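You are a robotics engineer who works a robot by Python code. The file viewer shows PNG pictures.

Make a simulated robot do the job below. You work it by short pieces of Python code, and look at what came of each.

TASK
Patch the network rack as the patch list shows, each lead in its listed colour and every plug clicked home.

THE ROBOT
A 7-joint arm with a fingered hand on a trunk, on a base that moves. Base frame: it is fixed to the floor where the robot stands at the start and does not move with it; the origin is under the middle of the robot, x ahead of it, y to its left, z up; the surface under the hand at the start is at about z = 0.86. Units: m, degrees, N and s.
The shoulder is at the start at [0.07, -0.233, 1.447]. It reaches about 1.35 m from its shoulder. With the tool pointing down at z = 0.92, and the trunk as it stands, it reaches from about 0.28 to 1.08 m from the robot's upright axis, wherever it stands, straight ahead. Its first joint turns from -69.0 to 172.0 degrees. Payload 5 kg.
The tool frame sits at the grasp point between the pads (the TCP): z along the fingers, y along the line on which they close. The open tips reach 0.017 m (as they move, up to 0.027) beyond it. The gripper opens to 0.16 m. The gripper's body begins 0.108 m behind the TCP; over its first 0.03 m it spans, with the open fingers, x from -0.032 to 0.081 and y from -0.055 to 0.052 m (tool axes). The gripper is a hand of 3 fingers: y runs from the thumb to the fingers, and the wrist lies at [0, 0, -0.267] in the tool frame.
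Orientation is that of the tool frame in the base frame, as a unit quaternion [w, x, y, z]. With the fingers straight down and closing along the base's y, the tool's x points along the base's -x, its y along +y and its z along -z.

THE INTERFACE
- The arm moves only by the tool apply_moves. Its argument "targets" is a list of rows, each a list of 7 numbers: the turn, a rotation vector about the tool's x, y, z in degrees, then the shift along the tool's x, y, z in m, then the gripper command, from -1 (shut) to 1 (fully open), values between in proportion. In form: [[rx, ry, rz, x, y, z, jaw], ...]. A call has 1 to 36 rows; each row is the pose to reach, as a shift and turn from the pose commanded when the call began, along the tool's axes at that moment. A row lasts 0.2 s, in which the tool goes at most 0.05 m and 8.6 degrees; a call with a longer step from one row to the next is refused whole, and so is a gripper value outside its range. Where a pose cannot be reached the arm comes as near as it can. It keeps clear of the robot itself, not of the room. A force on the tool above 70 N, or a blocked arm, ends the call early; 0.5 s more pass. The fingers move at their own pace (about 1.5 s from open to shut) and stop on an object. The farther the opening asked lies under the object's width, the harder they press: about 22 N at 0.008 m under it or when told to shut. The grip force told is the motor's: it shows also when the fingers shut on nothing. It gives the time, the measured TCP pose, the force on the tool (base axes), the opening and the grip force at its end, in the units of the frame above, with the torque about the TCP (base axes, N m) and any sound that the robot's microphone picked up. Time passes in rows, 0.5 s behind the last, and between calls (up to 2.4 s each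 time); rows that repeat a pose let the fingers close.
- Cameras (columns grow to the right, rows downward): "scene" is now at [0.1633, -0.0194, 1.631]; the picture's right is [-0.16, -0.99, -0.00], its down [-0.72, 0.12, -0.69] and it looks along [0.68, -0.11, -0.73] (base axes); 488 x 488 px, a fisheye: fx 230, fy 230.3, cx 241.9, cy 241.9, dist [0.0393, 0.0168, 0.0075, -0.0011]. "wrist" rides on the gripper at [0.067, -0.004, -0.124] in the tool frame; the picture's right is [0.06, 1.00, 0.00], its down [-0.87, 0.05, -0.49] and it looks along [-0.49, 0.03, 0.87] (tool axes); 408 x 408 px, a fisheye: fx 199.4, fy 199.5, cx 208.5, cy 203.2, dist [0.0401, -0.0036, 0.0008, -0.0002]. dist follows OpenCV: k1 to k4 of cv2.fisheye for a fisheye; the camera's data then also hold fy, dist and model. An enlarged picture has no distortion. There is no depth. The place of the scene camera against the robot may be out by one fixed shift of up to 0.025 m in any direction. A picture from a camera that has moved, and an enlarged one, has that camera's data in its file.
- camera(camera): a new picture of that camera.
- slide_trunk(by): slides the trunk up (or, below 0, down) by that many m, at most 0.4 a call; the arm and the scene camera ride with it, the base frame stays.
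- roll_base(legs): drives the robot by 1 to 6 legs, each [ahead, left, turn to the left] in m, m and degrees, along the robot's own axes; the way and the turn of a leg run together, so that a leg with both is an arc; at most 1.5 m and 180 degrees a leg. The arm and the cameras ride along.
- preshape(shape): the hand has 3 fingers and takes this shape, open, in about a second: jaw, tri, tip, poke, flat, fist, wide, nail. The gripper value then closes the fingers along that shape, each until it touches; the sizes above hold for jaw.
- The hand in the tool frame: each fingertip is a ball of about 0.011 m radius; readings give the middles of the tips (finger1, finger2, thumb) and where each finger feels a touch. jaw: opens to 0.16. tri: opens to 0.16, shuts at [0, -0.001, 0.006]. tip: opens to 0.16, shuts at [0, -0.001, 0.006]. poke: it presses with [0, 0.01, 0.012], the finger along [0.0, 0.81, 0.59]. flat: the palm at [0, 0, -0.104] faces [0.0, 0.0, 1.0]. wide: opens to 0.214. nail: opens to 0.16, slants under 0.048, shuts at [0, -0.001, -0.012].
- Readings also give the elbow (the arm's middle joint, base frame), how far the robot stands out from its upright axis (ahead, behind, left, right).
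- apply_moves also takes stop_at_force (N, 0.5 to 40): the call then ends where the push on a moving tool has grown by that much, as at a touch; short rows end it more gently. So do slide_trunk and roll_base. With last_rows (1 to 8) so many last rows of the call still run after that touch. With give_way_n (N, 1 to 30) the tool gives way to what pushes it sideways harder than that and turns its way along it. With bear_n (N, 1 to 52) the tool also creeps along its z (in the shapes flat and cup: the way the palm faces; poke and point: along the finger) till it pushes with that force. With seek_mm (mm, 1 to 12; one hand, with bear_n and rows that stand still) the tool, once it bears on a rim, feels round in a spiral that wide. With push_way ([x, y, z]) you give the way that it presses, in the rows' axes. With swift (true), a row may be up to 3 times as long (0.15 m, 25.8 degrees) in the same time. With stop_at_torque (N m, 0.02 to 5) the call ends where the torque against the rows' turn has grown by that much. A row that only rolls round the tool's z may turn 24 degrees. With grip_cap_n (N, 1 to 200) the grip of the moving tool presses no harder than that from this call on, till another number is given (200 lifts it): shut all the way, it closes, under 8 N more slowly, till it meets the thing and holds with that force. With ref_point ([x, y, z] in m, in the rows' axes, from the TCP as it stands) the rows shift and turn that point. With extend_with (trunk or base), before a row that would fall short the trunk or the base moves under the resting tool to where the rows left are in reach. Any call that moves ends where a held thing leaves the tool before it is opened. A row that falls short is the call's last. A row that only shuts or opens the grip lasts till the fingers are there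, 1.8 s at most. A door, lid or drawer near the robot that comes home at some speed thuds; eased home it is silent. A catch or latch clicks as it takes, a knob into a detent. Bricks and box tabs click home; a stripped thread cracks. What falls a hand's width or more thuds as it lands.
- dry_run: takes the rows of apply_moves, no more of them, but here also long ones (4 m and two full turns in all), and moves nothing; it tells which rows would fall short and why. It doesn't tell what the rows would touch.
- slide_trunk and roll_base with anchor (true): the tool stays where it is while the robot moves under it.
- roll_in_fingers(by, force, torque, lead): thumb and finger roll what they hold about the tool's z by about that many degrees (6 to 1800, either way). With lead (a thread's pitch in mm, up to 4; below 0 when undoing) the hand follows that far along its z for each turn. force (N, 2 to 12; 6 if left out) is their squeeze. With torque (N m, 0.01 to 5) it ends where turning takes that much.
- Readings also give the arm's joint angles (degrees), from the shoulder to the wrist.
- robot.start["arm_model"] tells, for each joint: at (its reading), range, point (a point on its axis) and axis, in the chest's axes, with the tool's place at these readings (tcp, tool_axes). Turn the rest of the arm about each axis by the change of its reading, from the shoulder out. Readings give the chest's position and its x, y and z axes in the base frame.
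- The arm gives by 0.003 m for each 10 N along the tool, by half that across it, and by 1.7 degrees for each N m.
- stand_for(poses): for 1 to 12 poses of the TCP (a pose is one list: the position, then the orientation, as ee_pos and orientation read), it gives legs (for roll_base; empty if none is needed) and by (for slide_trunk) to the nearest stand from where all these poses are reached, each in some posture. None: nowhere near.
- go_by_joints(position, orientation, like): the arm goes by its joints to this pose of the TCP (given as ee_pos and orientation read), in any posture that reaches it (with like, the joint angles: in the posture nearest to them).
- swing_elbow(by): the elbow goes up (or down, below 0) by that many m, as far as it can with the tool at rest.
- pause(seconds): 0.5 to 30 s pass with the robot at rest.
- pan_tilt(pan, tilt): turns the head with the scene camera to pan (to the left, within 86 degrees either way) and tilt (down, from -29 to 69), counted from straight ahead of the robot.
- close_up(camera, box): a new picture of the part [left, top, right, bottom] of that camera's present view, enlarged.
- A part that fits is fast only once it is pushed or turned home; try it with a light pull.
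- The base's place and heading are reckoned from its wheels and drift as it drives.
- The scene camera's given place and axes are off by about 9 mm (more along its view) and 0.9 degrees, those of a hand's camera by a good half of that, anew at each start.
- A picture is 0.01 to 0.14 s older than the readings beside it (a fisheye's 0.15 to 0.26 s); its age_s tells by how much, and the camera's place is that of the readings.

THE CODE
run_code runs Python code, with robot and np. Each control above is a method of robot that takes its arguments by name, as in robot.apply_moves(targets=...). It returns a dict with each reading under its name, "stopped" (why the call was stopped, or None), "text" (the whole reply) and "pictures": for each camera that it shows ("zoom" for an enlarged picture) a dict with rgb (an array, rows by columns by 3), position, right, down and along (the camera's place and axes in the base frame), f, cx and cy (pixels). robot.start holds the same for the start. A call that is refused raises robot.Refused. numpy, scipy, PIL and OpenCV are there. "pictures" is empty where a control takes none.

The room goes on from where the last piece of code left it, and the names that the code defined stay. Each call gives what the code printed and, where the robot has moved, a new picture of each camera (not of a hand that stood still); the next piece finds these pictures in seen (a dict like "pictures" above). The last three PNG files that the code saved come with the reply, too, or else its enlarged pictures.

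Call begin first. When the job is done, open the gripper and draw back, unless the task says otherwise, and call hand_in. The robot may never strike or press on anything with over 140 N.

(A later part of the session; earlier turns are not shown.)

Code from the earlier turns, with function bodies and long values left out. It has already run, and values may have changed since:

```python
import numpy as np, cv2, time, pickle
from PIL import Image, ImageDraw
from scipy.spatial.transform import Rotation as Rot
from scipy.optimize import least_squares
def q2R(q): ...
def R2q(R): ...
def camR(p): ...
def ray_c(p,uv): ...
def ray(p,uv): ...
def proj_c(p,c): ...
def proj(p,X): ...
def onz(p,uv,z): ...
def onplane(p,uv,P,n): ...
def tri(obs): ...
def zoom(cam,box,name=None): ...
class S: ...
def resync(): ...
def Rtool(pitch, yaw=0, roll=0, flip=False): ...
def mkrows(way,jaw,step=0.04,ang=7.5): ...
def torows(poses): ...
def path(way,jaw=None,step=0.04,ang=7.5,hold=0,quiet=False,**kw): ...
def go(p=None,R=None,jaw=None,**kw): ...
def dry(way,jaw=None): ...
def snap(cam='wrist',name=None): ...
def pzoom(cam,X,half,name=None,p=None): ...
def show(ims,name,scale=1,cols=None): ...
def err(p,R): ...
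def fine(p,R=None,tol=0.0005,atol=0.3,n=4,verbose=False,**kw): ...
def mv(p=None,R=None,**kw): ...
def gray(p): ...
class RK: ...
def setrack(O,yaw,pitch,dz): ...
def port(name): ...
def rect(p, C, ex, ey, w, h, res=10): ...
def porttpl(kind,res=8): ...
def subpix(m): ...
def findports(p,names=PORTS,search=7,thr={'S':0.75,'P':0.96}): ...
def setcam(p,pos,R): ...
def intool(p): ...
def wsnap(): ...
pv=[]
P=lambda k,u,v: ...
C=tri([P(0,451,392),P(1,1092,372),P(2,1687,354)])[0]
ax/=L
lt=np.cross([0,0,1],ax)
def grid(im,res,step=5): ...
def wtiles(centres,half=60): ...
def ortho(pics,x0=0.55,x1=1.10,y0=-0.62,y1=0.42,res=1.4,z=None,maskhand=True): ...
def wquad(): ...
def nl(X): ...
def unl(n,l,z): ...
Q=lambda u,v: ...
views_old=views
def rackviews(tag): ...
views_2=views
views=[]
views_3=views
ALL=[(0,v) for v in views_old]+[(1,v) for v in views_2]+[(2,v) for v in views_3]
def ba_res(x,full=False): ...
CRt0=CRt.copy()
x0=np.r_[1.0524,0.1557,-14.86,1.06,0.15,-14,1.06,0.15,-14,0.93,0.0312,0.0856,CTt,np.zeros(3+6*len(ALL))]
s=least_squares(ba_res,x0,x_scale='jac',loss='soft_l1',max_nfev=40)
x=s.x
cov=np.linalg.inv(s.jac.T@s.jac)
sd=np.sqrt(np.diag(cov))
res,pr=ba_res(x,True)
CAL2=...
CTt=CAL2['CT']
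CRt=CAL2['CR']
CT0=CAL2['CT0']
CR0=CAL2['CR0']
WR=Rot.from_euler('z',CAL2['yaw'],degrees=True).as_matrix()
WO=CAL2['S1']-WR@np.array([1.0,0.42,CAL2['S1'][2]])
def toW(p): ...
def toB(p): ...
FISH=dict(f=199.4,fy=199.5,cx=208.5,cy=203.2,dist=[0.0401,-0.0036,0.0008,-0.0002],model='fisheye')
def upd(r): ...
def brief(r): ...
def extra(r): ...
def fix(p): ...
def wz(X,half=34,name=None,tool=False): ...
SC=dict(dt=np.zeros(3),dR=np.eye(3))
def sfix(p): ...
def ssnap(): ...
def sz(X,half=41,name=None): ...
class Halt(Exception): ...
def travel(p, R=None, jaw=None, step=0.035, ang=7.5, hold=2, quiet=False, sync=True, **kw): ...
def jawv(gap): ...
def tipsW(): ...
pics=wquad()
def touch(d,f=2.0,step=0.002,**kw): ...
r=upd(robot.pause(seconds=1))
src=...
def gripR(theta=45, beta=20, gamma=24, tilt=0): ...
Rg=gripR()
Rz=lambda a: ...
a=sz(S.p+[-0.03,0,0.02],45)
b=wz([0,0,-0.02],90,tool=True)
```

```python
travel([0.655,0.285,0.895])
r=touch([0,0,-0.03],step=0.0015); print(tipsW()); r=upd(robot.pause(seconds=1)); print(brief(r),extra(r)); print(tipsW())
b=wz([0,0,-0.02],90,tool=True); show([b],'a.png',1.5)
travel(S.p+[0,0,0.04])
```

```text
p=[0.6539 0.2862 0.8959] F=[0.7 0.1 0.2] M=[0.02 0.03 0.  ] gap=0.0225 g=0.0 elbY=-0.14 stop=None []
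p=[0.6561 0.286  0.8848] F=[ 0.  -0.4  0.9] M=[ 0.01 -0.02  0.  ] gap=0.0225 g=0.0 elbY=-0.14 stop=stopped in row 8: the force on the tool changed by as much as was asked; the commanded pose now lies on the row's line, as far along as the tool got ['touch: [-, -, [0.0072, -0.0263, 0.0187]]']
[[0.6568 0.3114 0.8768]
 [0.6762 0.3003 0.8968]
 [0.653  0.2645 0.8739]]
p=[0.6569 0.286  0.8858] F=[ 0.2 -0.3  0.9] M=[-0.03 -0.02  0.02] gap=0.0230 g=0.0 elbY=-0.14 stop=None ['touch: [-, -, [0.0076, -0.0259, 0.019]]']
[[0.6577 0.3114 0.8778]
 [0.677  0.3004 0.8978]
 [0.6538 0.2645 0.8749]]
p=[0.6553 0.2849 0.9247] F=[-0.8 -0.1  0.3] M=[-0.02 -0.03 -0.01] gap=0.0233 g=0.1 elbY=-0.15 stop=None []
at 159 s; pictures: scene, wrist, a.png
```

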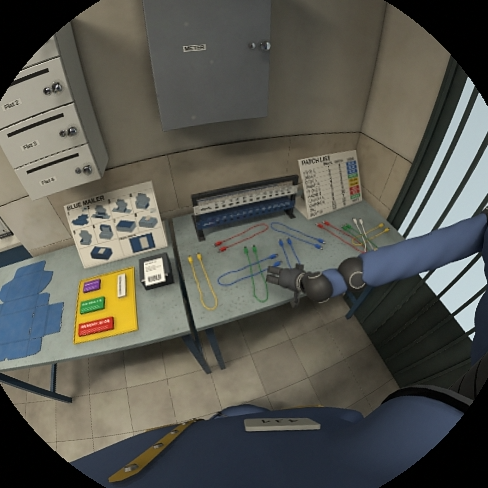

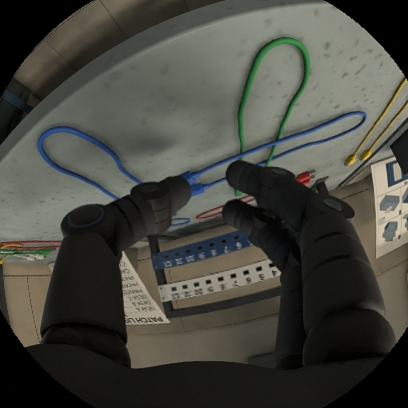

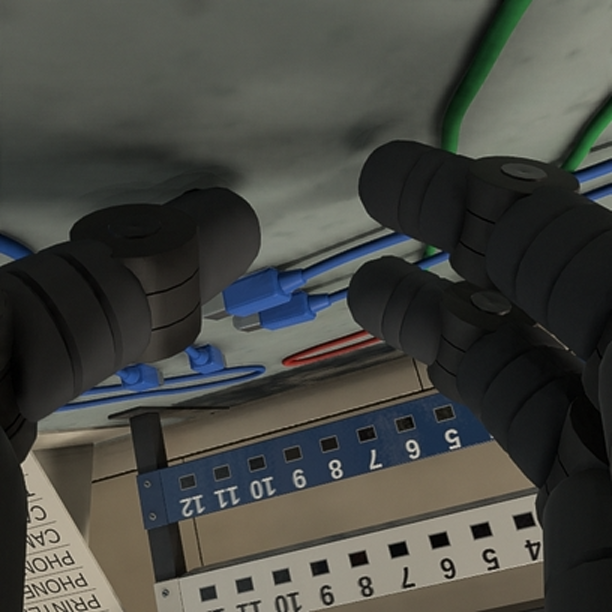

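```python
src=r'''
from scipy.spatial import ConvexHull
from scipy.ndimage import map_coordinates
from scipy.optimize import minimize
ZT=0.860
DIM=dict(Lb=24.,wb=14.,hb=12.,c=1.2,Ln=13.,wn=11.7,hn=8.,r0=4.4,r1=3.0,Lc=9.)
def parts(D=None):
    D=D or DIM; c=D['c']; B=[]; N=[]
    for sx in(0,1):
        for sy in(-1,1):
            for sz_ in(-1,1):
                p=np.array([sx*D['Lb'],sy*D['wb']/2,sz_*D['hb']/2]); s=np.array([2*sx-1,sy,sz_])*c
                B+=[p-s*[0,1,1],p-s*[1,0,1],p-s*[1,1,0],p-s*[.3,.3,1],p-s*[.3,1,.3],p-s*[1,.3,.3]]
    for sy in(-1,1):
        for sz_ in(-1,1):
            N+=[[D['Lb'],sy*D['wn']/2,sz_*D['hn']/2],[D['Lb']+D['Ln']-2,sy*D['wn']/2,sz_*D['hn']/2],[D['Lb']+D['Ln'],sy*(D['wn']/2-.9),sz_*(D['hn']/2-.9)]]
    t=np.arange(16)*np.pi/8
    C=np.r_[np.c_[0*t,D['r0']*np.cos(t),D['r0']*np.sin(t)],np.c_[0*t-D['Lc'],D['r1']*np.cos(t),D['r1']*np.sin(t)]]
    return [np.array(B)/1000,C/1000,np.array(N)/1000]
def cscore(rgb,col):
    x=rgb.astype(np.float32); r,g,b=x[...,0],x[...,1],x[...,2]; s=r+g+b+30
    if col=='blue': v=(b-r)/s/0.25
    elif col=='green': v=(g-(r+b)/2)/s/0.25
    elif col=='red': v=(r-(g+b)/2)/s/0.33
    elif col=='yellow': v=((r+g)/2-b)/s/0.30
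    else:
        m=np.median(s); v=np.clip((r-g)/s/0.012+0.6,0,1)*np.clip((s-150)/100,0,1)
    return np.clip(v,0,1)
def handcaps(p):
    # capsules of the finger ends, in the frame of p
    if 'tips' not in p: return []
    out=[]
    for i,t in enumerate(p['tips']):
        t=np.array(t); sg=-1 if i==2 else 1; r=0.0125 if i==2 else 0.0115
        h=t+0.027*np.array([0,sg*.81,-.59]); k=h+0.05*np.array([0,sg*.4,-.92])
        out+=[(t,h,r),(h,k,r+0.004)]
    if p.get('intool'): return out
    return [(p['tp']+p['tR']@a,p['tp']+p['tR']@b,r) for a,b,r in out]
def handmask(p,grow=0):
    m=np.zeros(p['rgb'].shape[:2],np.uint8); R=camR(p)
    for a,b,r in handcaps(p):
        for t in np.linspace(0,1,14):
            X=a+(b-a)*t; c=(X-p['position'])@R
            if c[2]<0.02: continue
            u,v=proj(p,X); rr=p['f']*(r+grow)/c[2]*np.sqrt(np.linalg.norm(c)/c[2])
            if abs(u)<5000 and abs(v)<5000: cv2.circle(m,(int(u),int(v)),int(rr),1,-1)
    return m>0
def intool(p):
    q=setcam(p,CTt,CRt); q['intool']=True; return q
def hulls(p,P,R,PT=None):
    out=[]
    for V in (PT or parts()):
        uv=proj(p,P+V@R.T); idx=cv2.convexHull(uv.astype(np.float32),returnPoints=False).ravel(); out.append((uv,idx))
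    return out
def rmask(p,P,R,sc,PT):
    n=int(p['rgb'].shape[0]*sc); m=np.zeros((n,n),np.uint8); H=hulls(p,P,R,PT)
    order=[2,1,0] if (R.T@(p['position']-P))[0]<0.024 else [1,0,2]
    for k in order:
        uv,idx=H[k]; cv2.fillConvexPoly(m,np.round(((uv[idx]+.5)*sc-.5)*16).astype(np.int32),0 if k==2 else 255,cv2.LINE_AA,4)
    return m.astype(np.float32)/255
def pert(P,R,x): 
    R2=R@Rot.from_rotvec(np.radians(x[3:6])).as_matrix(); c=np.array([0.01,0,0])
    return P+R@(c+np.array(x[:3])/1000)-R2@c,R2
def coarse(pics,col,P,R,sig,starts=None):
    sig=np.array(sig,float); sc=0.33; PT=parts(); data=[]
    for p in pics:
        n=int(p['rgb'].shape[0]*sc); s=cv2.resize(cscore(p['rgb'],col),(n,n),interpolation=cv2.INTER_AREA)
        w=np.clip((s-0.45)*4,-1,1); hm=cv2.resize(handmask(p).astype(np.float32),(n,n))>0.5
        w[hm&(w<0)]=-0.03; d=np.linalg.norm(P-p['position']); data.append((p,cv2.GaussianBlur(w,(0,0),1.0),(p['f']*sc/d/1000)**2))
    free=np.where(sig>0)[0]
    def cost(y):
        x=np.zeros(6); x[free]=y*sig[free]; P2,R2=pert(P,R,x)
        return -sum((rmask(p,P2,R2,sc,PT)*w).sum()/a for p,w,a in data)+3*np.sum(y**2)
    best=None
    for y0 in (starts or [np.zeros(len(free))]):
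        y0=np.array(y0,float)
        o=minimize(cost,y0,method='Nelder-Mead',options=dict(initial_simplex=np.r_[[y0],y0+np.eye(len(free))*0.7],xatol=0.01,fatol=0.05,maxfev=500))
        if best is None or o.fun<best.fun: best=o
    x=np.zeros(6); x[free]=best.x*sig[free]; return pert(P,R,x)+(-best.fun,)
def edgesamples(p,col,P,R,rng,nose=True):
    PT=parts(); H=hulls(p,P,R,PT); img=cv2.GaussianBlur(p['rgb'].astype(np.float32),(0,0),0.8); cs=cv2.GaussianBlur(cscore(p['rgb'],col),(0,0),0.8)
    hm=handmask(p); n=img.shape[0]; out=[]; ppm=p['f']/np.linalg.norm(P-p['position'])/1000; L=max(3,int(rng*ppm))
    polys=[uv[idx].astype(np.float32) for uv,idx in H]; front=(R.T@(p['position']-P))[0]>0.024
    for k,(uv,idx) in enumerate(H):
        if k==2 and not nose: continue
        cen=uv[idx].mean(0)
        for i,j in zip(idx,np.roll(idx,-1)):
            if k==1 and (i<16)==(j<16): continue
            if k==2 and i%3==0 and j%3==0: continue
            d=uv[j]-uv[i]; ln=np.linalg.norm(d)
            if ln<2: continue
            nr=np.array([d[1],-d[0]])/ln; nr*=np.sign(nr@(uv[i]-cen)); m=max(1,int(ln/ppm/0.8))
            for t in (np.arange(m)+.5)/m:
                q=uv[i]+d*t
                if q.min()<L+2 or q.max()>n-L-3 or hm[int(q[1]),int(q[0])]: continue
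                qo=q+nr*0.5*ppm
                if any(cv2.pointPolygonTest(polys[o],(float(qo[0]),float(qo[1])),False)>0 for o in range(3) if o!=k and not(k==0 and o==2 and not front)): continue
                s=np.arange(-L,L+1.); pts=q+s[:,None]*nr; co=[pts[:,1],pts[:,0]]
                g=np.linalg.norm(np.gradient(np.stack([map_coordinates(img[...,c],co,order=1) for c in range(3)],1),axis=0),axis=1)
                if k<2 and col!='white':
                    c=map_coordinates(cs,co,order=1); gc=np.clip(-np.gradient(cv2.GaussianBlur(c[:,None],(1,0),sigmaX=0,sigmaY=1.5).ravel()),0,1); g=g*gc/0.08
                g2=g*np.exp(-.5*(s/L/0.9)**2); b=g2.argmax()
                if b in(0,len(s)-1) or g[b]<2.0: continue
                den=g[b-1]-2*g[b]+g[b+1]; off=s[b]+(np.clip(.5*(g[b-1]-g[b+1])/den,-.5,.5) if den<0 else 0)
                out.append((k,i,j,t,q+nr*off,nr,min(1,g[b]/6)*(1 if k<2 else .7),ppm))
    return out
def edgeres(p,es,P,R,PT):
    if not es: return np.zeros(0)
    V=np.array([PT[k][i]*(1-t)+PT[k][j]*t for k,i,j,t,*_ in es]); uv=proj(p,P+V@R.T)
    return np.sum((uv-np.array([e[4] for e in es]))*np.array([e[5] for e in es]),1)*np.array([e[6]/e[7] for e in es])
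def refine(pics,col,P,R,sig,rngs=(1.5,1.0,0.7,0.5),P0=None,R0=None):
    sig=np.array(sig,float); free=np.where(sig>0)[0]; PT=parts(); y=np.zeros(len(free))
    def pose(y):
        x=np.zeros(6); x[free]=y*sig[free]; return pert(P,R,x)
    for it,rg in enumerate(rngs):
        ES=[edgesamples(p,col,*pose(y),rg,nose=it>0) for p in pics]
        f=lambda y: np.concatenate([edgeres(p,es,*pose(y),PT)/0.15 for p,es in zip(pics,ES)]+[y])
        o=least_squares(f,y,loss='cauchy',diff_step=None); y=o.x
    r=f(y)[:-len(y)]*0.15; sd=np.zeros(6); sd[free]=np.sqrt(np.diag(np.linalg.inv(o.jac.T@o.jac+np.eye(len(y))*1e-3)))*sig[free]
    return pose(y)+(dict(n=len(r),med=float(np.median(np.abs(r))) if len(r) else 9,sd=np.round(sd,2),ES=ES),)
def overlay(p,P,R,es=None,sc=1.5,extra_pts=()):
    im=cv2.resize(p['rgb'],None,fx=sc,fy=sc,interpolation=cv2.INTER_CUBIC); im=np.clip((im/255.)**0.8*255,0,255).astype(np.uint8)
    for (uv,idx),c in zip(hulls(p,P,R),[(255,255,0),(255,160,0),(255,0,255)]):
        cv2.polylines(im,[np.round(((uv[idx]+.5)*sc-.5)*16).astype(np.int32)],True,c,1,cv2.LINE_AA,4)
    for e in es or []: cv2.circle(im,tuple(np.round((e[4]+.5)*sc-.5).astype(int)),1,(0,255,255),-1)
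    for X in extra_pts: cv2.drawMarker(im,tuple(np.round((proj(p,X)+.5)*sc-.5).astype(int)),(255,0,0),cv2.MARKER_CROSS,12,1)
    return im
def ypr(R): return np.round(Rot.from_matrix(R).as_euler('ZYX',degrees=True),1)   # yaw, nose-down pitch, roll
Rz=lambda a: Rot.from_euler('z',a,degrees=True).as_matrix()
Ry=lambda a: Rot.from_euler('y',a,degrees=True).as_matrix()
Rx=lambda a: Rot.from_euler('x',a,degrees=True).as_matrix()
'''
open('h10.py','w').write(src); exec(src)
for p in pv: p.pop('tips',None)
R0=np.array([ax,lt,[0,0,1]]).T; P0=C+ax*0.009
t0=time.time(); P1,R1,sc=coarse(pv,'blue',P0,R0,[2,2,2,4,4,4]); print(P1,ypr(R1),sc,time.time()-t0)
P2,R2,info=refine(pv,'blue',P1,R1,[2,2,2,4,4,4]); print(P2,ypr(R2),info['n'],info['med'],info['sd'])
# dimensions with a small shift for each view
keys=['Lb','wb','hb','c','Ln','wn','hn','r0','r1']; y=np.r_[[DIM[k] for k in keys],np.zeros(15)]
def un(y): 
    D=dict(DIM); D.update(zip(keys,y[:9])); P,R=pert(P2,R2,y[9:15]); return D,[P+y[15+3*k:18+3*k]/1000 for k in range(3)],R
for rg in (1.2,0.8,0.6,0.5):
    D,Ps,R=un(y); DIM.update(D); ES=[edgesamples(p,'blue',Pk,R,rg) for p,Pk in zip(pv,Ps)]
    def f(y):
        D,Ps,R=un(y); PT=parts(D); return np.concatenate([edgeres(p,es,Pk,R,PT)/0.1 for p,es,Pk in zip(pv,ES,Ps)]+[y[15:]/0.6])
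    y=least_squares(f,y,loss='cauchy').x
D,Ps,R=un(y); DIM.update(D); print({k:round(float(v),2) for k,v in DIM.items()},ypr(R),Ps)
show([overlay(p,Pk,R,es) for p,Pk,es in zip(pv,Ps,ES)],'a.png')
```

```text
[0.8007 0.0554 0.868 ] [-100.1    2.6    0.7] 1425.605025582268 0.226395845413208
[0.8007 0.0559 0.8686] [-99.8   3.7   0.7] 401 0.11589086653480109 [0.02 0.01 0.04 0.21 0.17 0.08]
{'Lb': 24.41, 'wb': 14.26, 'hb': 12.06, 'c': 1.86, 'Ln': 12.92, 'wn': 11.37, 'hn': 8.65, 'r0': 4.54, 'r1': 3.03, 'Lc': 9.0} [-99.9   3.6   0.8] [array([0.8007, 0.0562, 0.8675]), array([0.801 , 0.056 , 0.8682]), array([0.8016, 0.0551, 0.8685])]
at 159 s; pictures: a.png
```

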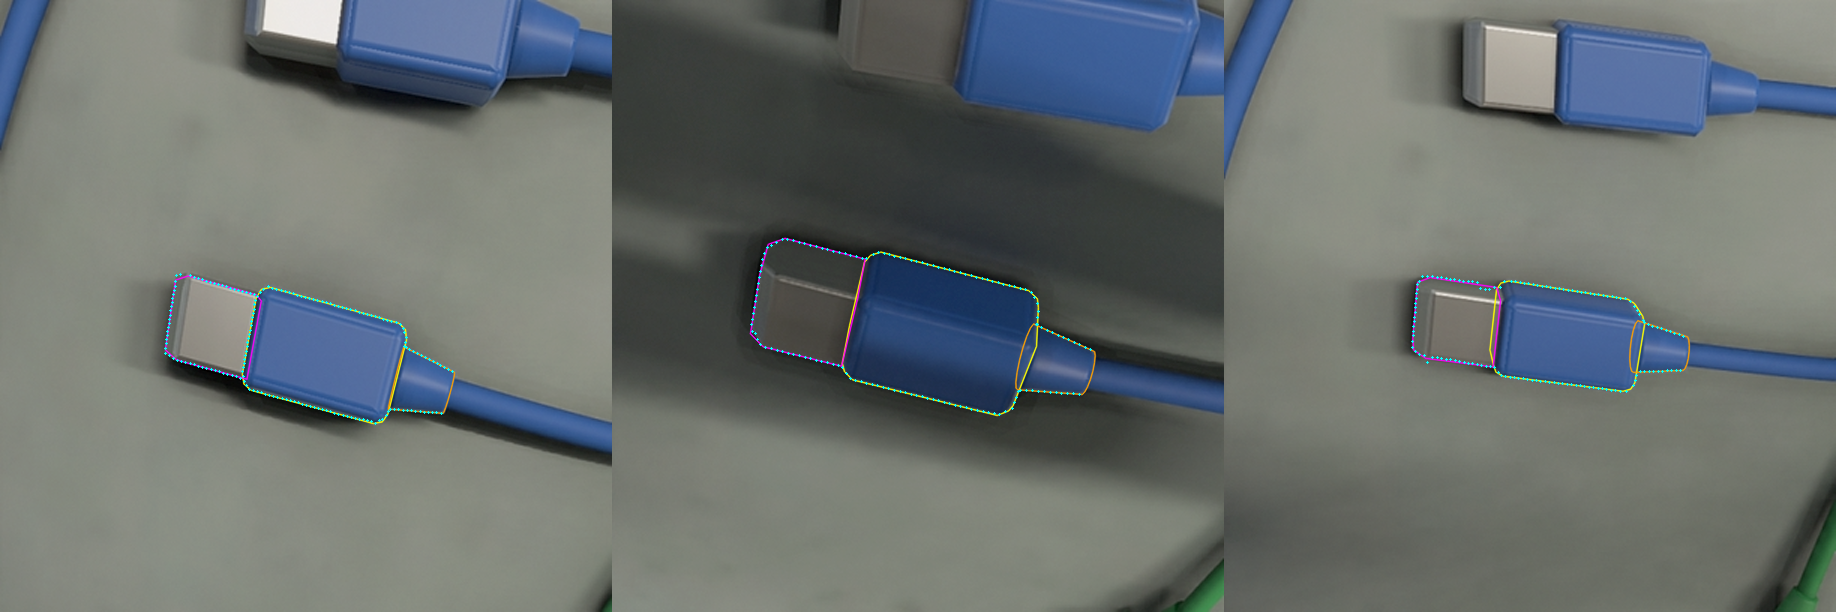

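```python
DIM.update(Lb=24.1,wb=14.1,hb=12.0,c=1.8,Ln=12.8,wn=11.3,hn=8.5,r0=4.5,r1=3.0)
src=r'''
def findplugs(pics,col,near,rad=0.06):
    # plug bodies of that colour on the table near a point: (rear face middle, yaw)
    res=2.0; out=[]; p=pics
    im,ok=rect(p,[near[0],near[1],ZT+0.008],[0,-1,0],[-1,0,0],rad*2000,rad*2000,res)
    m=((cscore(im,col)>0.5)&ok).astype(np.uint8)
    mo=cv2.morphologyEx(m,cv2.MORPH_OPEN,cv2.getStructuringElement(cv2.MORPH_ELLIPSE,(21,21)))
    n,lab,st,cen=cv2.connectedComponentsWithStats(mo)
    for k in range(1,n):
        if st[k,4]<600: continue
        ys,xs=np.nonzero(lab==k); w,v=np.linalg.eigh(np.cov(xs,ys)); d=v[:,1]; c=cen[k]
        def sup(sg):
            nr=np.array([-d[1],d[0]]); pts=np.array([c+sg*d*s*res+nr*o*res for s in range(17,27) for o in range(-3,4)])
            return map_coordinates(m.astype(float),[pts[:,1],pts[:,0]],order=1).mean()
        if sup(1)>sup(-1): d=-d
        X=np.array([near[0]-(c[1]-m.shape[0]//2)/res/1000,near[1]-(c[0]-m.shape[1]//2)/res/1000,ZT+0.0062]); dW=np.array([-d[1],-d[0],0])
        out.append((X-dW*0.011,float(np.degrees(np.arctan2(dW[1],dW[0])))))
    out.sort(key=lambda o:np.linalg.norm(o[0][:2]-np.array(near[:2])))
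    return out
def locate(col,P,R,sig=(3,3,0.8,4,3,8),half=40,starts=None):
    z=wz(P+R@[0.013,0,0],half)
    P1,R1,sc=coarse([z],col,P,R,sig,starts); P2,R2,info=refine([z],col,P1,R1,np.minimum(np.array(sig),[1.5,1.5,0.8,3,3,3]))
    print('plug',P2,'ypr',ypr(R2),'score %.0f n %d med %.2f'%(sc,info['n'],info['med']))
    return P2,R2,overlay(z,P2,R2,info['ES'][0])
def tipspos(gap): return np.array([[0.015,gap/2+0.0105,0.006],[-0.015,gap/2+0.0105,0.006],[0,-gap/2-0.0115,0.005]])
'''
open('h11.py','w').write(src); exec(src)
travel([0.70,0.2,0.96],jaw=0.2)
travel([0.86,0.14,0.94],Rtool(10),jaw=0.2)
z=wz([0.83,0.15,ZT],90); c=findplugs(z,'blue',[0.83,0.135]); print(c)
P,R,im=locate('blue',c[0][0],Rz(c[0][1]))
show([z,im],'a.png')
```

```text
p=[0.7032 0.2001 0.9623] F=[-0.1 -0.5 -0.1] M=[-0.01 -0.04 -0.02] gap=0.0947 g=0.0 elbY=-0.17 stop=None []
p=[0.8536 0.1359 0.9383] F=[ 0.2 -0.3 -0. ] M=[-0.02 -0.01  0.  ] gap=0.0948 g=0.1 elbY=-0.06 stop=None []
[(array([0.8217, 0.1406, 0.8662]), -6.852844483629958), (array([0.8273, 0.1794, 0.8662]), -4.573014355975988)]
plug [0.8217 0.1405 0.8699] ypr [-7.1 11.5  1.4] score 444 n 134 med 0.04
at 164 s; pictures: scene, wrist, a.png
```

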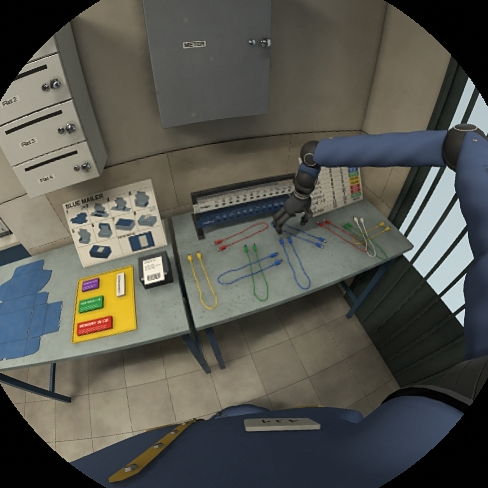

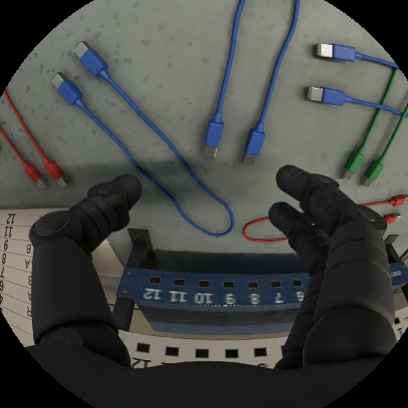

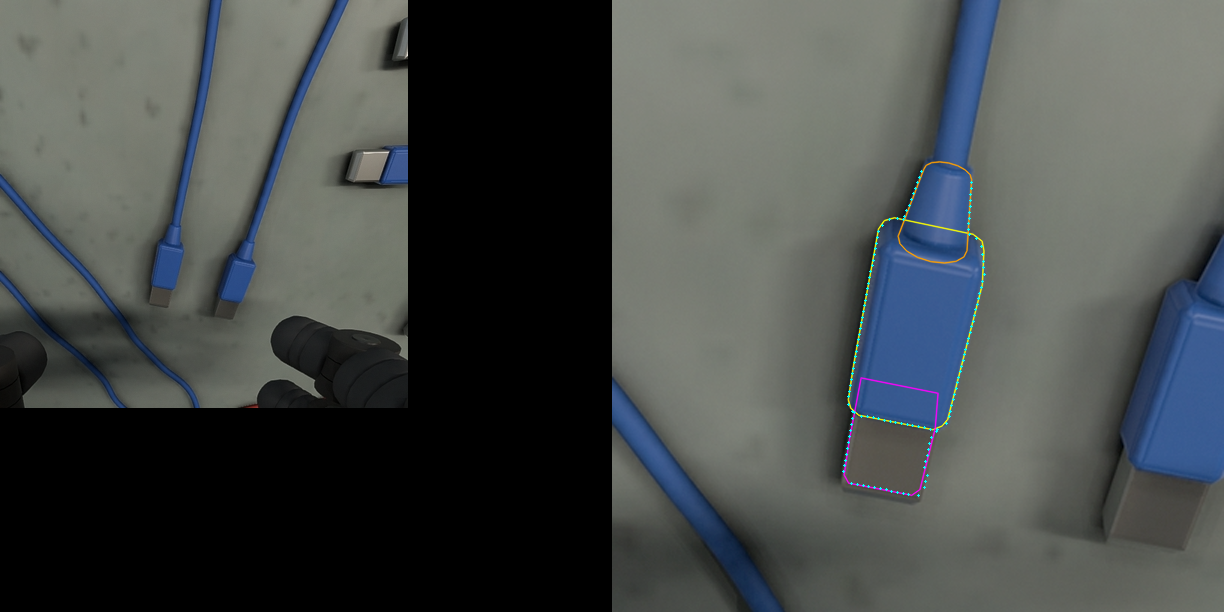

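```python
src=r'''
GR=dict(theta=45,f1=[-8.5,12.3,7.0],th=[5.0,-18.4,8.0])
def griptf(G=None):
    # pose of the tool in the plug frame with the fingers closed on it
    G=G or GR; f1=np.array(G['f1'])/1000; th=np.array(G['th'])/1000; d=f1-th; L=np.linalg.norm(d)
    beta=np.degrees(np.arctan2(-d[0],d[1])); gamma=np.degrees(np.arcsin(0.015/L)); tilt=np.degrees(np.arcsin(d[2]/L))
    R=gripR(G['theta'],beta,gamma,tilt); gap=np.sqrt(L*L-0.015**2)-0.022
    t=tipspos(gap); p=(f1+th)/2-R@((t[0]+t[2])/2)
    return p,R,gap
def flat(P,R): return np.array([P[0],P[1],ZT+0.006]),Rz(ypr(R)[0])
def nudge(p,R=None,tol=0.0012,n=2,**kw):
    p=np.array(p,float); R=S.R.copy() if R is None else R
    for i in range(n):
        e,a=err(p,R)
        if np.linalg.norm(e)<tol and np.linalg.norm(a)<0.5: break
        resync(); r=go(p,R,hold=1,quiet=True,step=0.01,**kw)
        if r['stopped']: raise Halt(r['stopped'])
    return err(p,R)
'''
open('h12.py','w').write(src); exec(src)
P,R,im=locate('blue',c[0][0],Rz(c[0][1]),sig=(3,3,0.5,3,1,8))
P,R=flat(P,R); gp,gR,gap=griptf(); print(gp,gR,gap,gp+tipspos(gap)@gR.T)
travel(P+R@gp+[0,0,0.025],R@gR,jaw=jawv(0.04)); print(nudge(P+R@gp+[0,0,0.025],R@gR))
P1,R1,im2=locate('blue',P,R,sig=(2,2,0.7,3,1,3))
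show([im,im2],'a.png')
```

```text
plug [0.822  0.1407 0.8665] ypr [-7.7  2.8  0.2] score 443 n 145 med 0.02
[ 0.0002 -0.0051  0.0164] [[-0.7513 -0.0743  0.6558]
 [ 0.1372  0.9543  0.2653]
 [-0.6456  0.2893 -0.7068]] 0.008012330799189851 [[-0.0082  0.0124  0.0066]
 [ 0.0144  0.0083  0.026 ]
 [ 0.0047 -0.0185  0.0084]]
p=[0.825  0.1409 0.9067] F=[0.4 0.3 0.2] M=[ 0.01 -0.01  0.  ] gap=0.0395 g=0.1 elbY=-0.16 stop=None []
(array([-0.0007, -0.0002, -0.0019]), array([-0.0148,  0.1909,  0.0202]))
plug [0.8221 0.1432 0.8687] ypr [-7.8  0.5  2.1] score 302 n 101 med 0.06
at 168 s; pictures: scene, wrist, a.png
```

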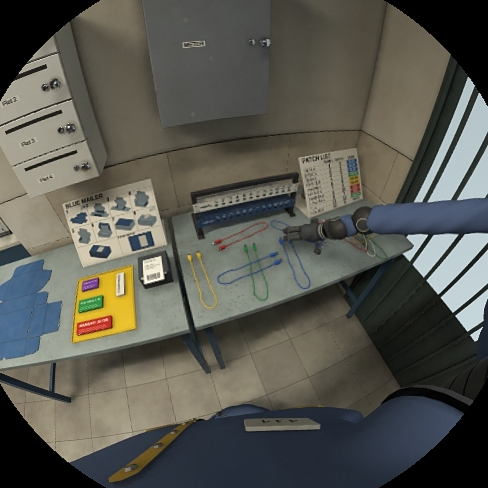

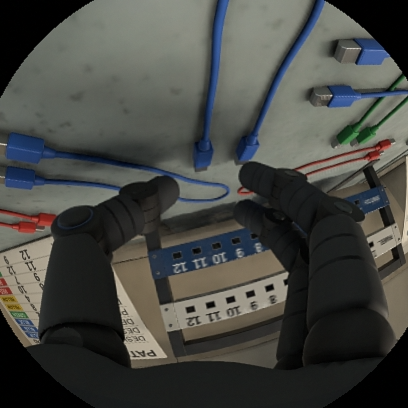

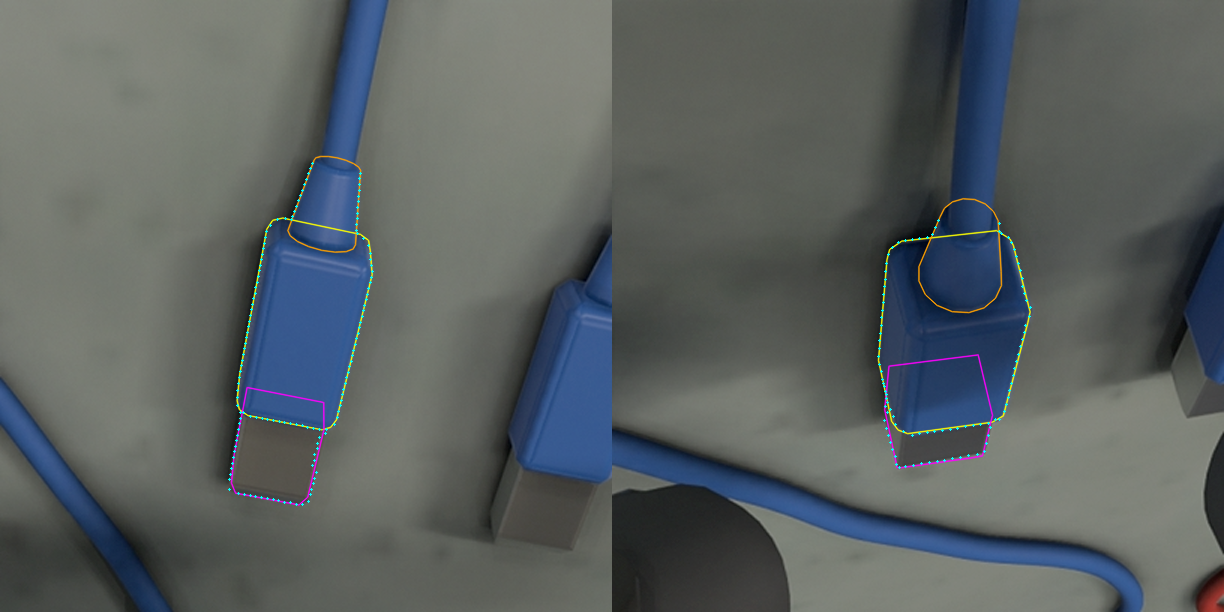

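```python
tgt=np.array([P[0],P1[1],P1[2]])+R@gp
resync(); go(tgt+[0,0,0.015],R@gR,jaw=jawv(0.017),hold=2,step=0.01)
r=go(tgt+[0,0,-0.006],step=0.0015,stop_at_force=2.0)
print(S.p-tgt, tipsW())
z=wz([0.005,0,0.008],45,tool=True); Pq,Rq,sc=coarse([z],'blue',P1,R1,(2,2,2,2,2,3)); Pq,Rq,info=refine([z],'blue',Pq,Rq,(1.5,1.5,1.5,2,2,2)); print(Pq,ypr(Rq),info['n'],info['med']); print('tips in plug',(tipsW()-Pq)@Rq*1000)
show([overlay(z,Pq,Rq,info['ES'][0]),sz(P,41)],'a.png')
```

```text
p=[0.8201 0.1372 0.8999] F=[-0.2 -0.1  0.1] M=[-0.04  0.02  0.  ] gap=0.0190 g=4.6 elbY=-0.16 stop=None []
p=[0.822  0.1372 0.8839] F=[-0.2  1.5 -0.2] M=[-0.    0.01  0.  ] gap=0.0175 g=0.1 elbY=-0.16 stop=stopped in row 12: the force on the tool changed by as much as was asked; the commanded pose now lies on the row's line, as far along as the tool got []
[ 0.0005 -0.0009 -0.0012] [[0.8166 0.1598 0.8751]
 [0.838  0.1515 0.8943]
 [0.8245 0.1181 0.875 ]]
[0.8233 0.1416 0.8662] [-7.6  0.8  0.8] 85 0.054400134982077034
tips in plug [[ -9.1974  17.3506   8.4699]
 [ 12.8228  12.2467  28.0812]
 [  4.1308 -23.0014   9.2302]]
at 171 s; pictures: scene, wrist, a.png
```

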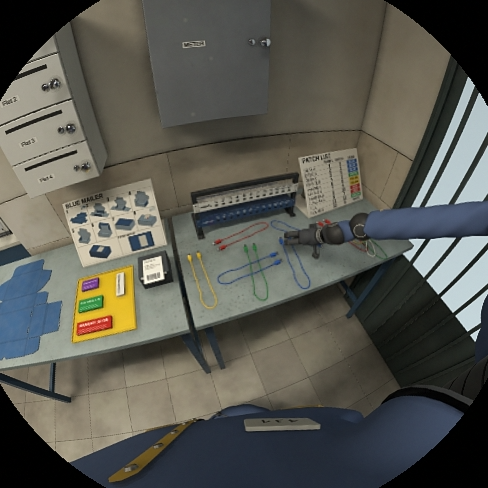

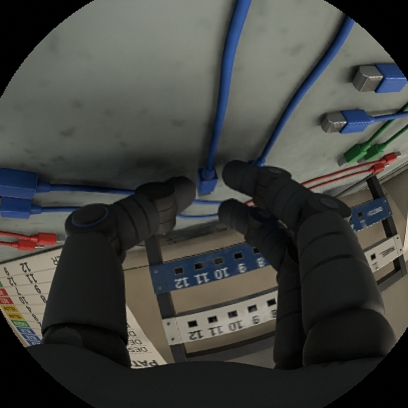

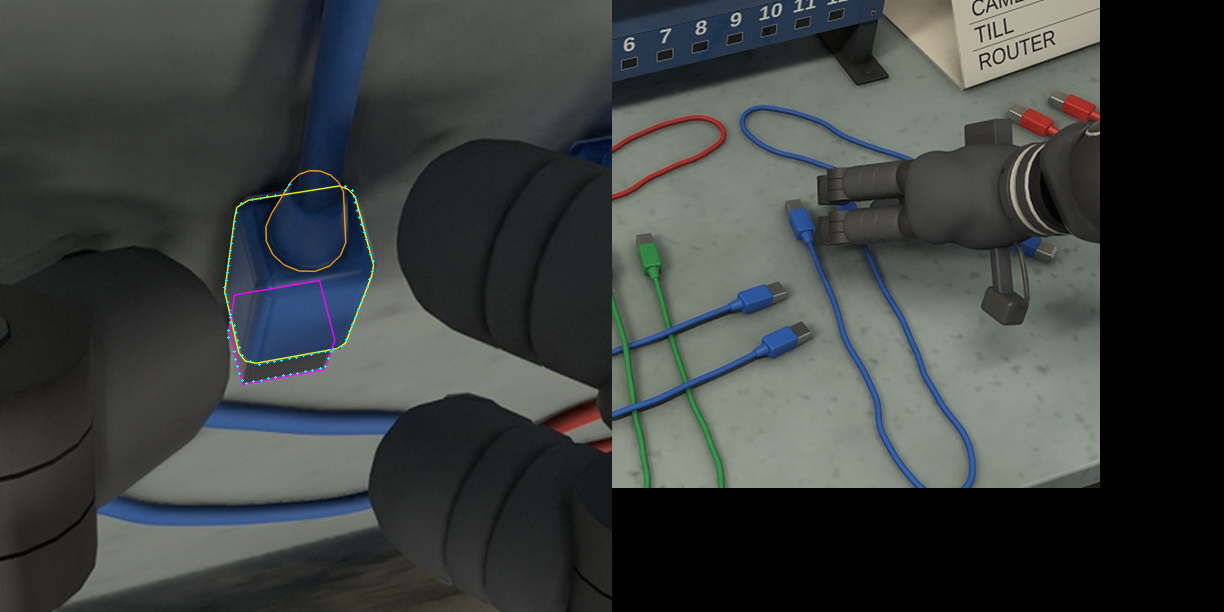

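```python
r=go(S.cp+[0,0,-0.002],hold=3)
def inhand(col,Pt,Rt,sig=(2,2,2,3,3,3),half=40,quiet=False):
    z=wz(Pt+Rt@[0.012,0,0],half,tool=True); q=intool(z)
    P1,R1,sc=coarse([q],col,Pt,Rt,sig); P2,R2,info=refine([q],col,P1,R1,(1.5,1.5,1.5,3,3,3))
    if not quiet: print('plug W',S.p+S.R@P2,'ypr',ypr(S.R@R2),'score %.0f n %d med %.2f'%(sc,info['n'],info['med']),'sd',info['sd'],'\n tips in plug',np.round((S.tips-P2)@R2*1000,1).tolist())
    return P2,R2,overlay(q,P2,R2,info['ES'][0]),z
Pt,Rt=S.R.T@(Pq-S.p),S.R.T@Rq
Pt,Rt,im1,_=inhand('blue',Pt,Rt)
r=go(jaw=-1,hold=2,grip_cap_n=8)
Pt,Rt,im2,_=inhand('blue',Pt,Rt)
show([im1,im2],'a.png')
```

```text
p=[0.8225 0.1369 0.8832] F=[ 0.2 -0.2  2.8] M=[-0.07 -0.05  0.03] gap=0.0176 g=0.1 elbY=-0.15 stop=None ['touch: [-, -, [0.0075, -0.0221, 0.0181]]']
plug W [0.824  0.1423 0.866 ] ypr [-7.5  0.4  0.6] score 234 n 85 med 0.07 sd [0.56 0.13 0.26 0.85 0.36 0.25] 
 tips in plug [[-9.2, 16.3, 8.1], [12.9, 11.1, 27.7], [3.4, -23.8, 8.1]]
p=[0.8212 0.1374 0.8836] F=[-0.6  0.3  4.1] M=[ 0.14  0.02 -0.02] gap=0.0001 g=5.0 elbY=-0.15 stop=None ['touch: [[0.0178, 0.0097, 0.0171], -, [0.0014, -0.001, 0.0096]]']
plug W [0.8208 0.1448 0.8671] ypr [-5.2 -5.3 -3.9] score 162 n 25 med 0.05 sd [1.65 0.36 0.77 3.2  1.64 1.2 ] 
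 tips in plug [[-5.5, 10.2, 7.1], [17.9, -4.9, 21.8], [5.9, -15.5, 8.9]]
at 174 s; pictures: scene, wrist, a.png
```

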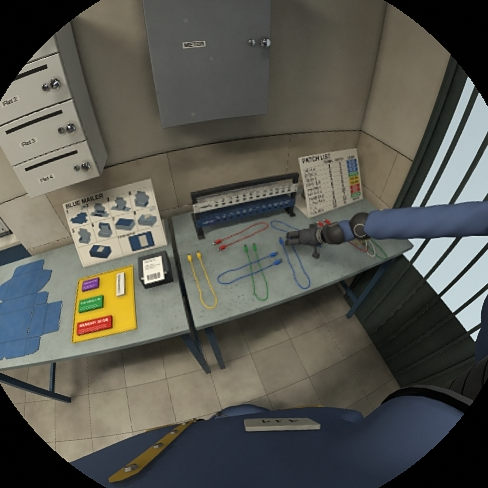

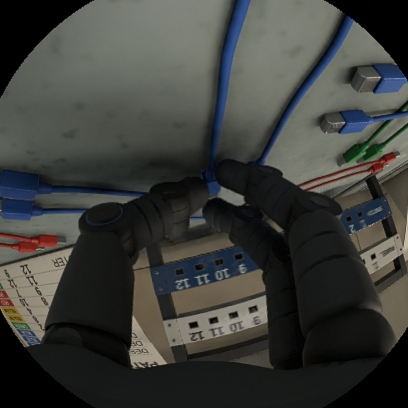

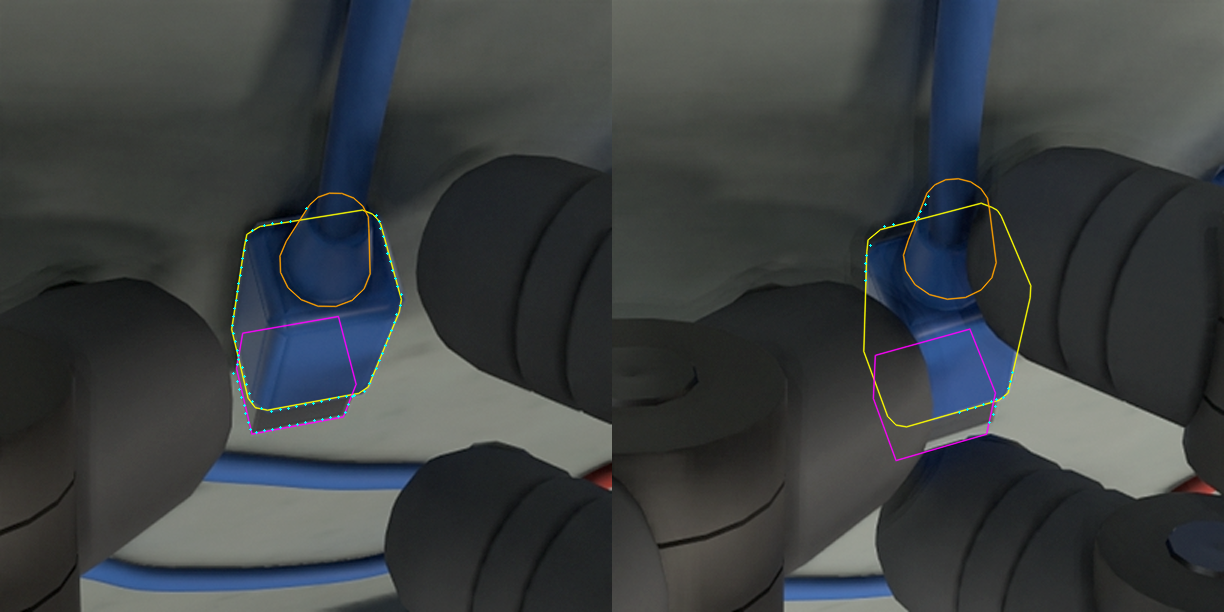

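```python
print(S.tips)
r=go(S.cp+[0,0,0.03],step=0.004,hold=2); print(S.tips)
a=wz([0.005,0,0.01],34,tool=True); b=sz(S.p,41)
show([a,b],'a.png',1.5)
```

```text
[[ 0.0153  0.0143  0.0071]
 [-0.0149  0.0054  0.0056]
 [-0.0003 -0.0091  0.005 ]]
p=[0.8212 0.1385 0.9117] F=[-0.2  0.2 -0. ] M=[-0.01 -0.    0.03] gap=0.0001 g=3.6 elbY=-0.16 stop=None ['touch: [[0.0103, 0.0063, 0.0161], -, [0.0015, -0.0014, 0.0085]]']
[[ 0.0154  0.0106  0.0072]
 [-0.0149  0.0054  0.0056]
 [ 0.0002 -0.0088  0.0045]]
at 176 s; pictures: scene, wrist, a.png
```

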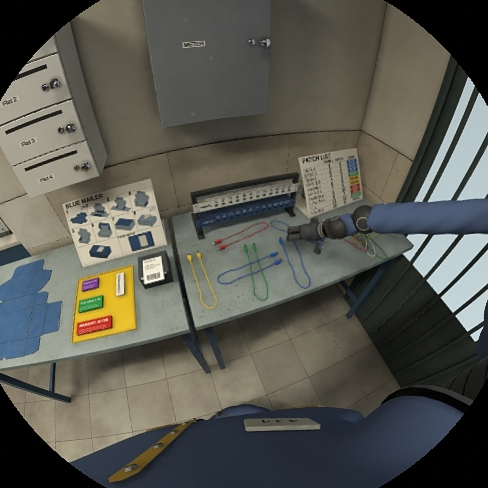

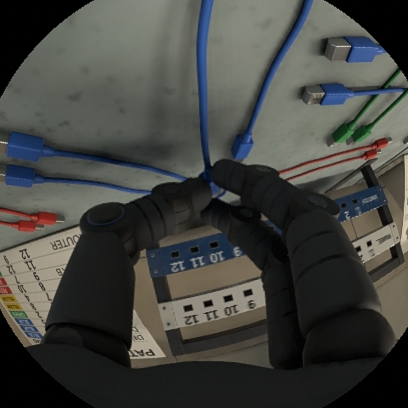

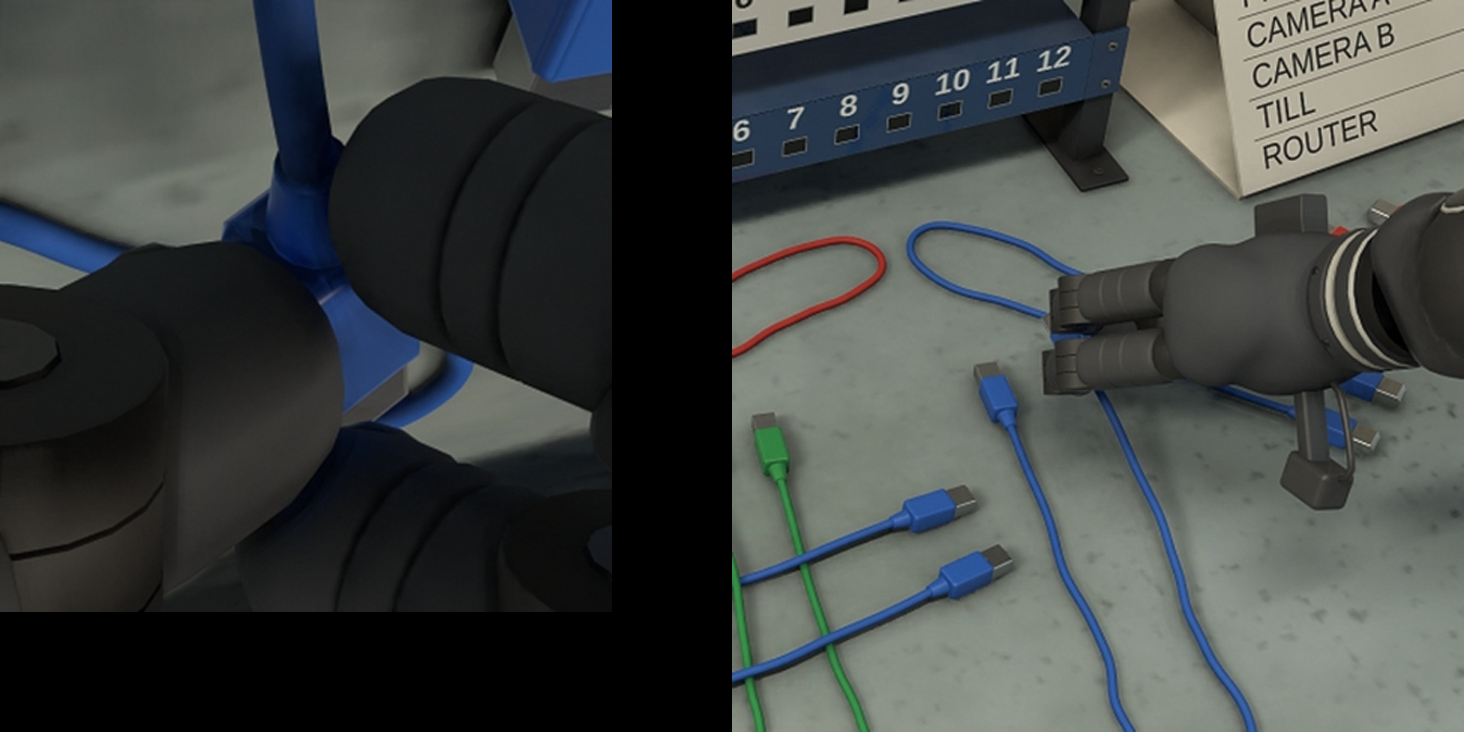

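```python
r=go(S.cp+[0,0,-0.027],step=0.004,hold=1)
r=go(jaw=jawv(0.022),hold=2)
travel(S.p+[0,0,0.03])
travel([0.86,0.14,0.93],Rtool(0),jaw=0.0)
z=wz([0.83,0.15,ZT],90); c=findplugs(z,'blue',[0.83,0.135]); print(c)
P,R,im=locate('blue',c[0][0],Rz(c[0][1]),sig=(3,3,0.5,3,1,8)); P,R=flat(P,R)
r=upd(robot.preshape(shape='nail')); S.jaw=1
r=go(jaw=jawv(0.024),hold=2); print(S.tips)
b=wz([0,0,-0.01],50,tool=True)
show([im,cv2.resize(b['rgb'],None,fx=1.5,fy=1.5)],'a.png')
```

```text
p=[0.8195 0.1382 0.8859] F=[1.4 0.4 2.2] M=[ 0.02 -0.03  0.01] gap=0.0001 g=3.4 elbY=-0.15 stop=None ['touch: [[0.0119, 0.0061, 0.0147], -, [0.0011, -0.0007, 0.0085]]']
p=[0.8211 0.1378 0.8865] F=[0.  0.  0.7] M=[-0.04 -0.01  0.02] gap=0.0217 g=0.1 elbY=-0.15 stop=None ['touch: [-, -, [0.0069, -0.0257, 0.0189]]']
p=[0.8211 0.1375 0.9142] F=[ 0.1 -0.2  0.3] M=[-0.02 -0.01 -0.02] gap=0.0230 g=0.0 elbY=-0.16 stop=None []
p=[0.8593 0.1359 0.9313] F=[-0.1 -0.7  0.1] M=[-0.02  0.04 -0.02] gap=0.0796 g=0.0 elbY=-0.03 stop=None []
[(array([0.8251, 0.1414, 0.8662]), -2.6187896200386214), (array([0.8289, 0.1792, 0.8662]), -5.0868307897469)]
plug [0.825  0.1415 0.8656] ypr [-3.1  0.6  0.1] score 420 n 146 med 0.04
p=[0.8594 0.1387 0.9309] F=[0.  0.  0.1] M=[-0.03  0.02  0.03] gap=0.0242 g=0.0 elbY=-0.03 stop=None []
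[[ 0.0151  0.0218 -0.012 ]
 [-0.0148  0.0217 -0.0107]
 [ 0.0006 -0.0235 -0.0128]]
at 187 s; pictures: scene, wrist, a.png
```

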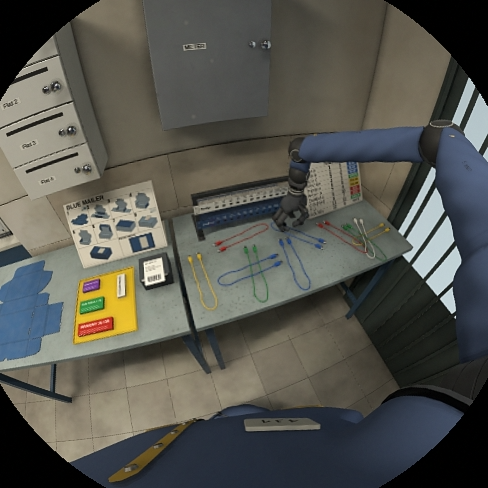

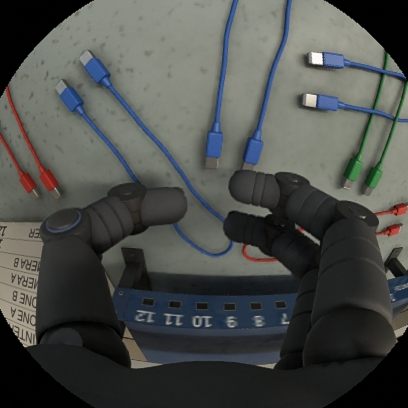

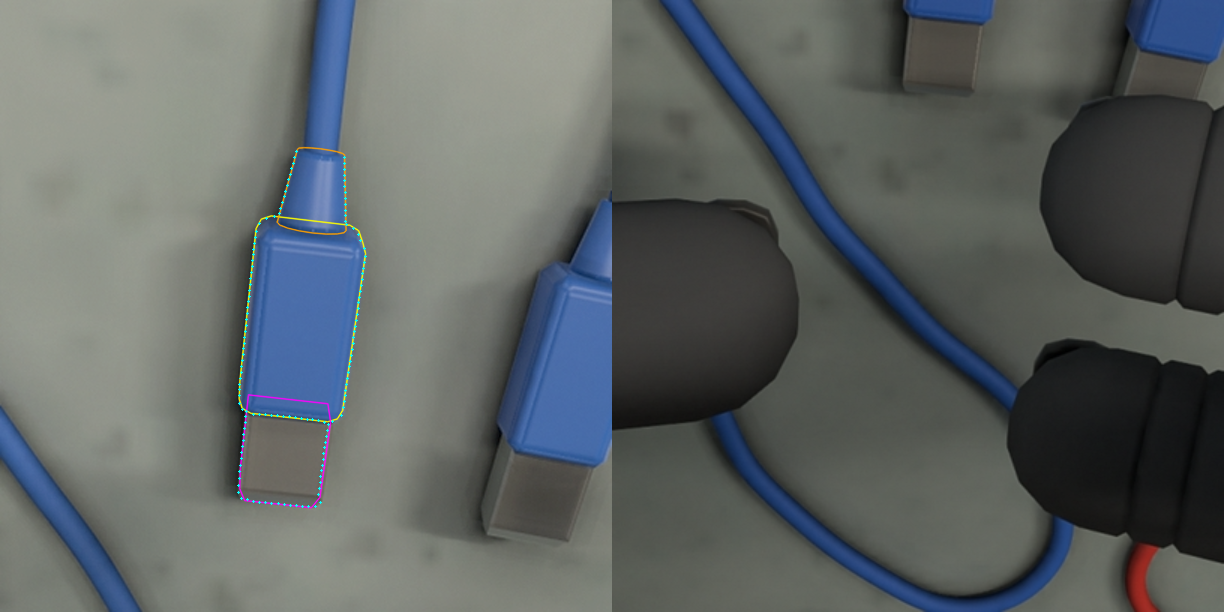

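```python
src=r'''
def inhand(col,Pt,Rt,sig=(2,2,2,3,3,3),half=40,quiet=False,starts=None):
    z=wz(Pt+Rt@[0.012,0,0],half,tool=True); q=intool(z)
    P1,R1,sc=coarse([q],col,Pt,Rt,sig,starts); P2,R2,info=refine([q],col,P1,R1,(1.5,1.5,1.5,3,3,3))
    if not quiet: print('plug W',S.p+S.R@P2,'ypr',ypr(S.R@R2),'score %.0f n %d med %.2f'%(sc,info['n'],info['med']),'sd',info['sd'],'\n tips in plug',np.round((S.tips-P2)@R2*1000,1).tolist())
    return P2,R2,overlay(q,P2,R2,info['ES'][0]),z
def approach(col,P,R,G=None,extra_open=0.009):
    gp,gR,gap=griptf(G); ims=[]
    travel(P+R@gp+[0,0,0.025],R@gR,jaw=jawv(0.04),quiet=True); nudge(P+R@gp+[0,0,0.025],R@gR)
    P1,R1,im=locate(col,P,R,sig=(2,2,0.7,3,1,3)); ims.append(im)
    d=R.T@(P1-P); d[0]=0; P1=P+R@d; tgt=P1+R@gp
    resync(); go(tgt+[0,0,0.012],R@gR,jaw=jawv(gap+extra_open),hold=2,step=0.01,quiet=True)
    r=go(tgt+[0,0,0.003],step=0.003,hold=1,quiet=True)
    for i in range(8):
        r=go(S.cp+[0,0,-0.0015],hold=2,quiet=True)
        if S.F[2]>1.8: break
    print(brief(r),extra(r))
    Pt,Rt=S.R.T@(np.array([P1[0],P1[1],ZT+0.006])-S.p),S.R.T@R
    Pt,Rt,im,z=inhand(col,Pt,Rt,sig=(1,2,2,2,1,2)); ims.append(im)
    return Pt,Rt,ims
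'''
open('h13.py','w').write(src); exec(src)
r=upd(robot.preshape(shape='tip')); S.jaw=1; go(jaw=jawv(0.04),hold=1,quiet=True)
GR=dict(theta=50,f1=[3.0,16.5,6.5],th=[5.5,-17.8,8.5])
print(griptf())
Pt,Rt,ims=approach('blue',P,R)
show(ims,'a.png')
```

```text
(array([ 0.0047, -0.0029,  0.0165]), array([[-0.6058,  0.2124,  0.7667],
       [ 0.3515,  0.936 ,  0.0185],
       [-0.7137,  0.2807, -0.6417]]), np.float64(0.009011933187081385))
plug [0.8244 0.1447 0.8664] ypr [-3.2  0.8 -1.1] score 277 n 85 med 0.04
p=[0.8291 0.14   0.8836] F=[-0.  -0.6  3.4] M=[-0.12 -0.01 -0.04] gap=0.0191 g=0.0 elbY=-0.14 stop=None ['touch: [-, -, [0.0072, -0.0227, 0.0182]]']
plug W [0.8262 0.1435 0.8661] ypr [-3.2 -1.6  0.4] score 215 n 71 med 0.06 sd [0.8  0.09 0.29 0.6  0.43 0.3 ] 
 tips in plug [[3.8, 19.3, 7.3], [21.2, 10.7, 29.7], [2.3, -22.7, 9.2]]
at 198 s; pictures: scene, wrist, a.png
```

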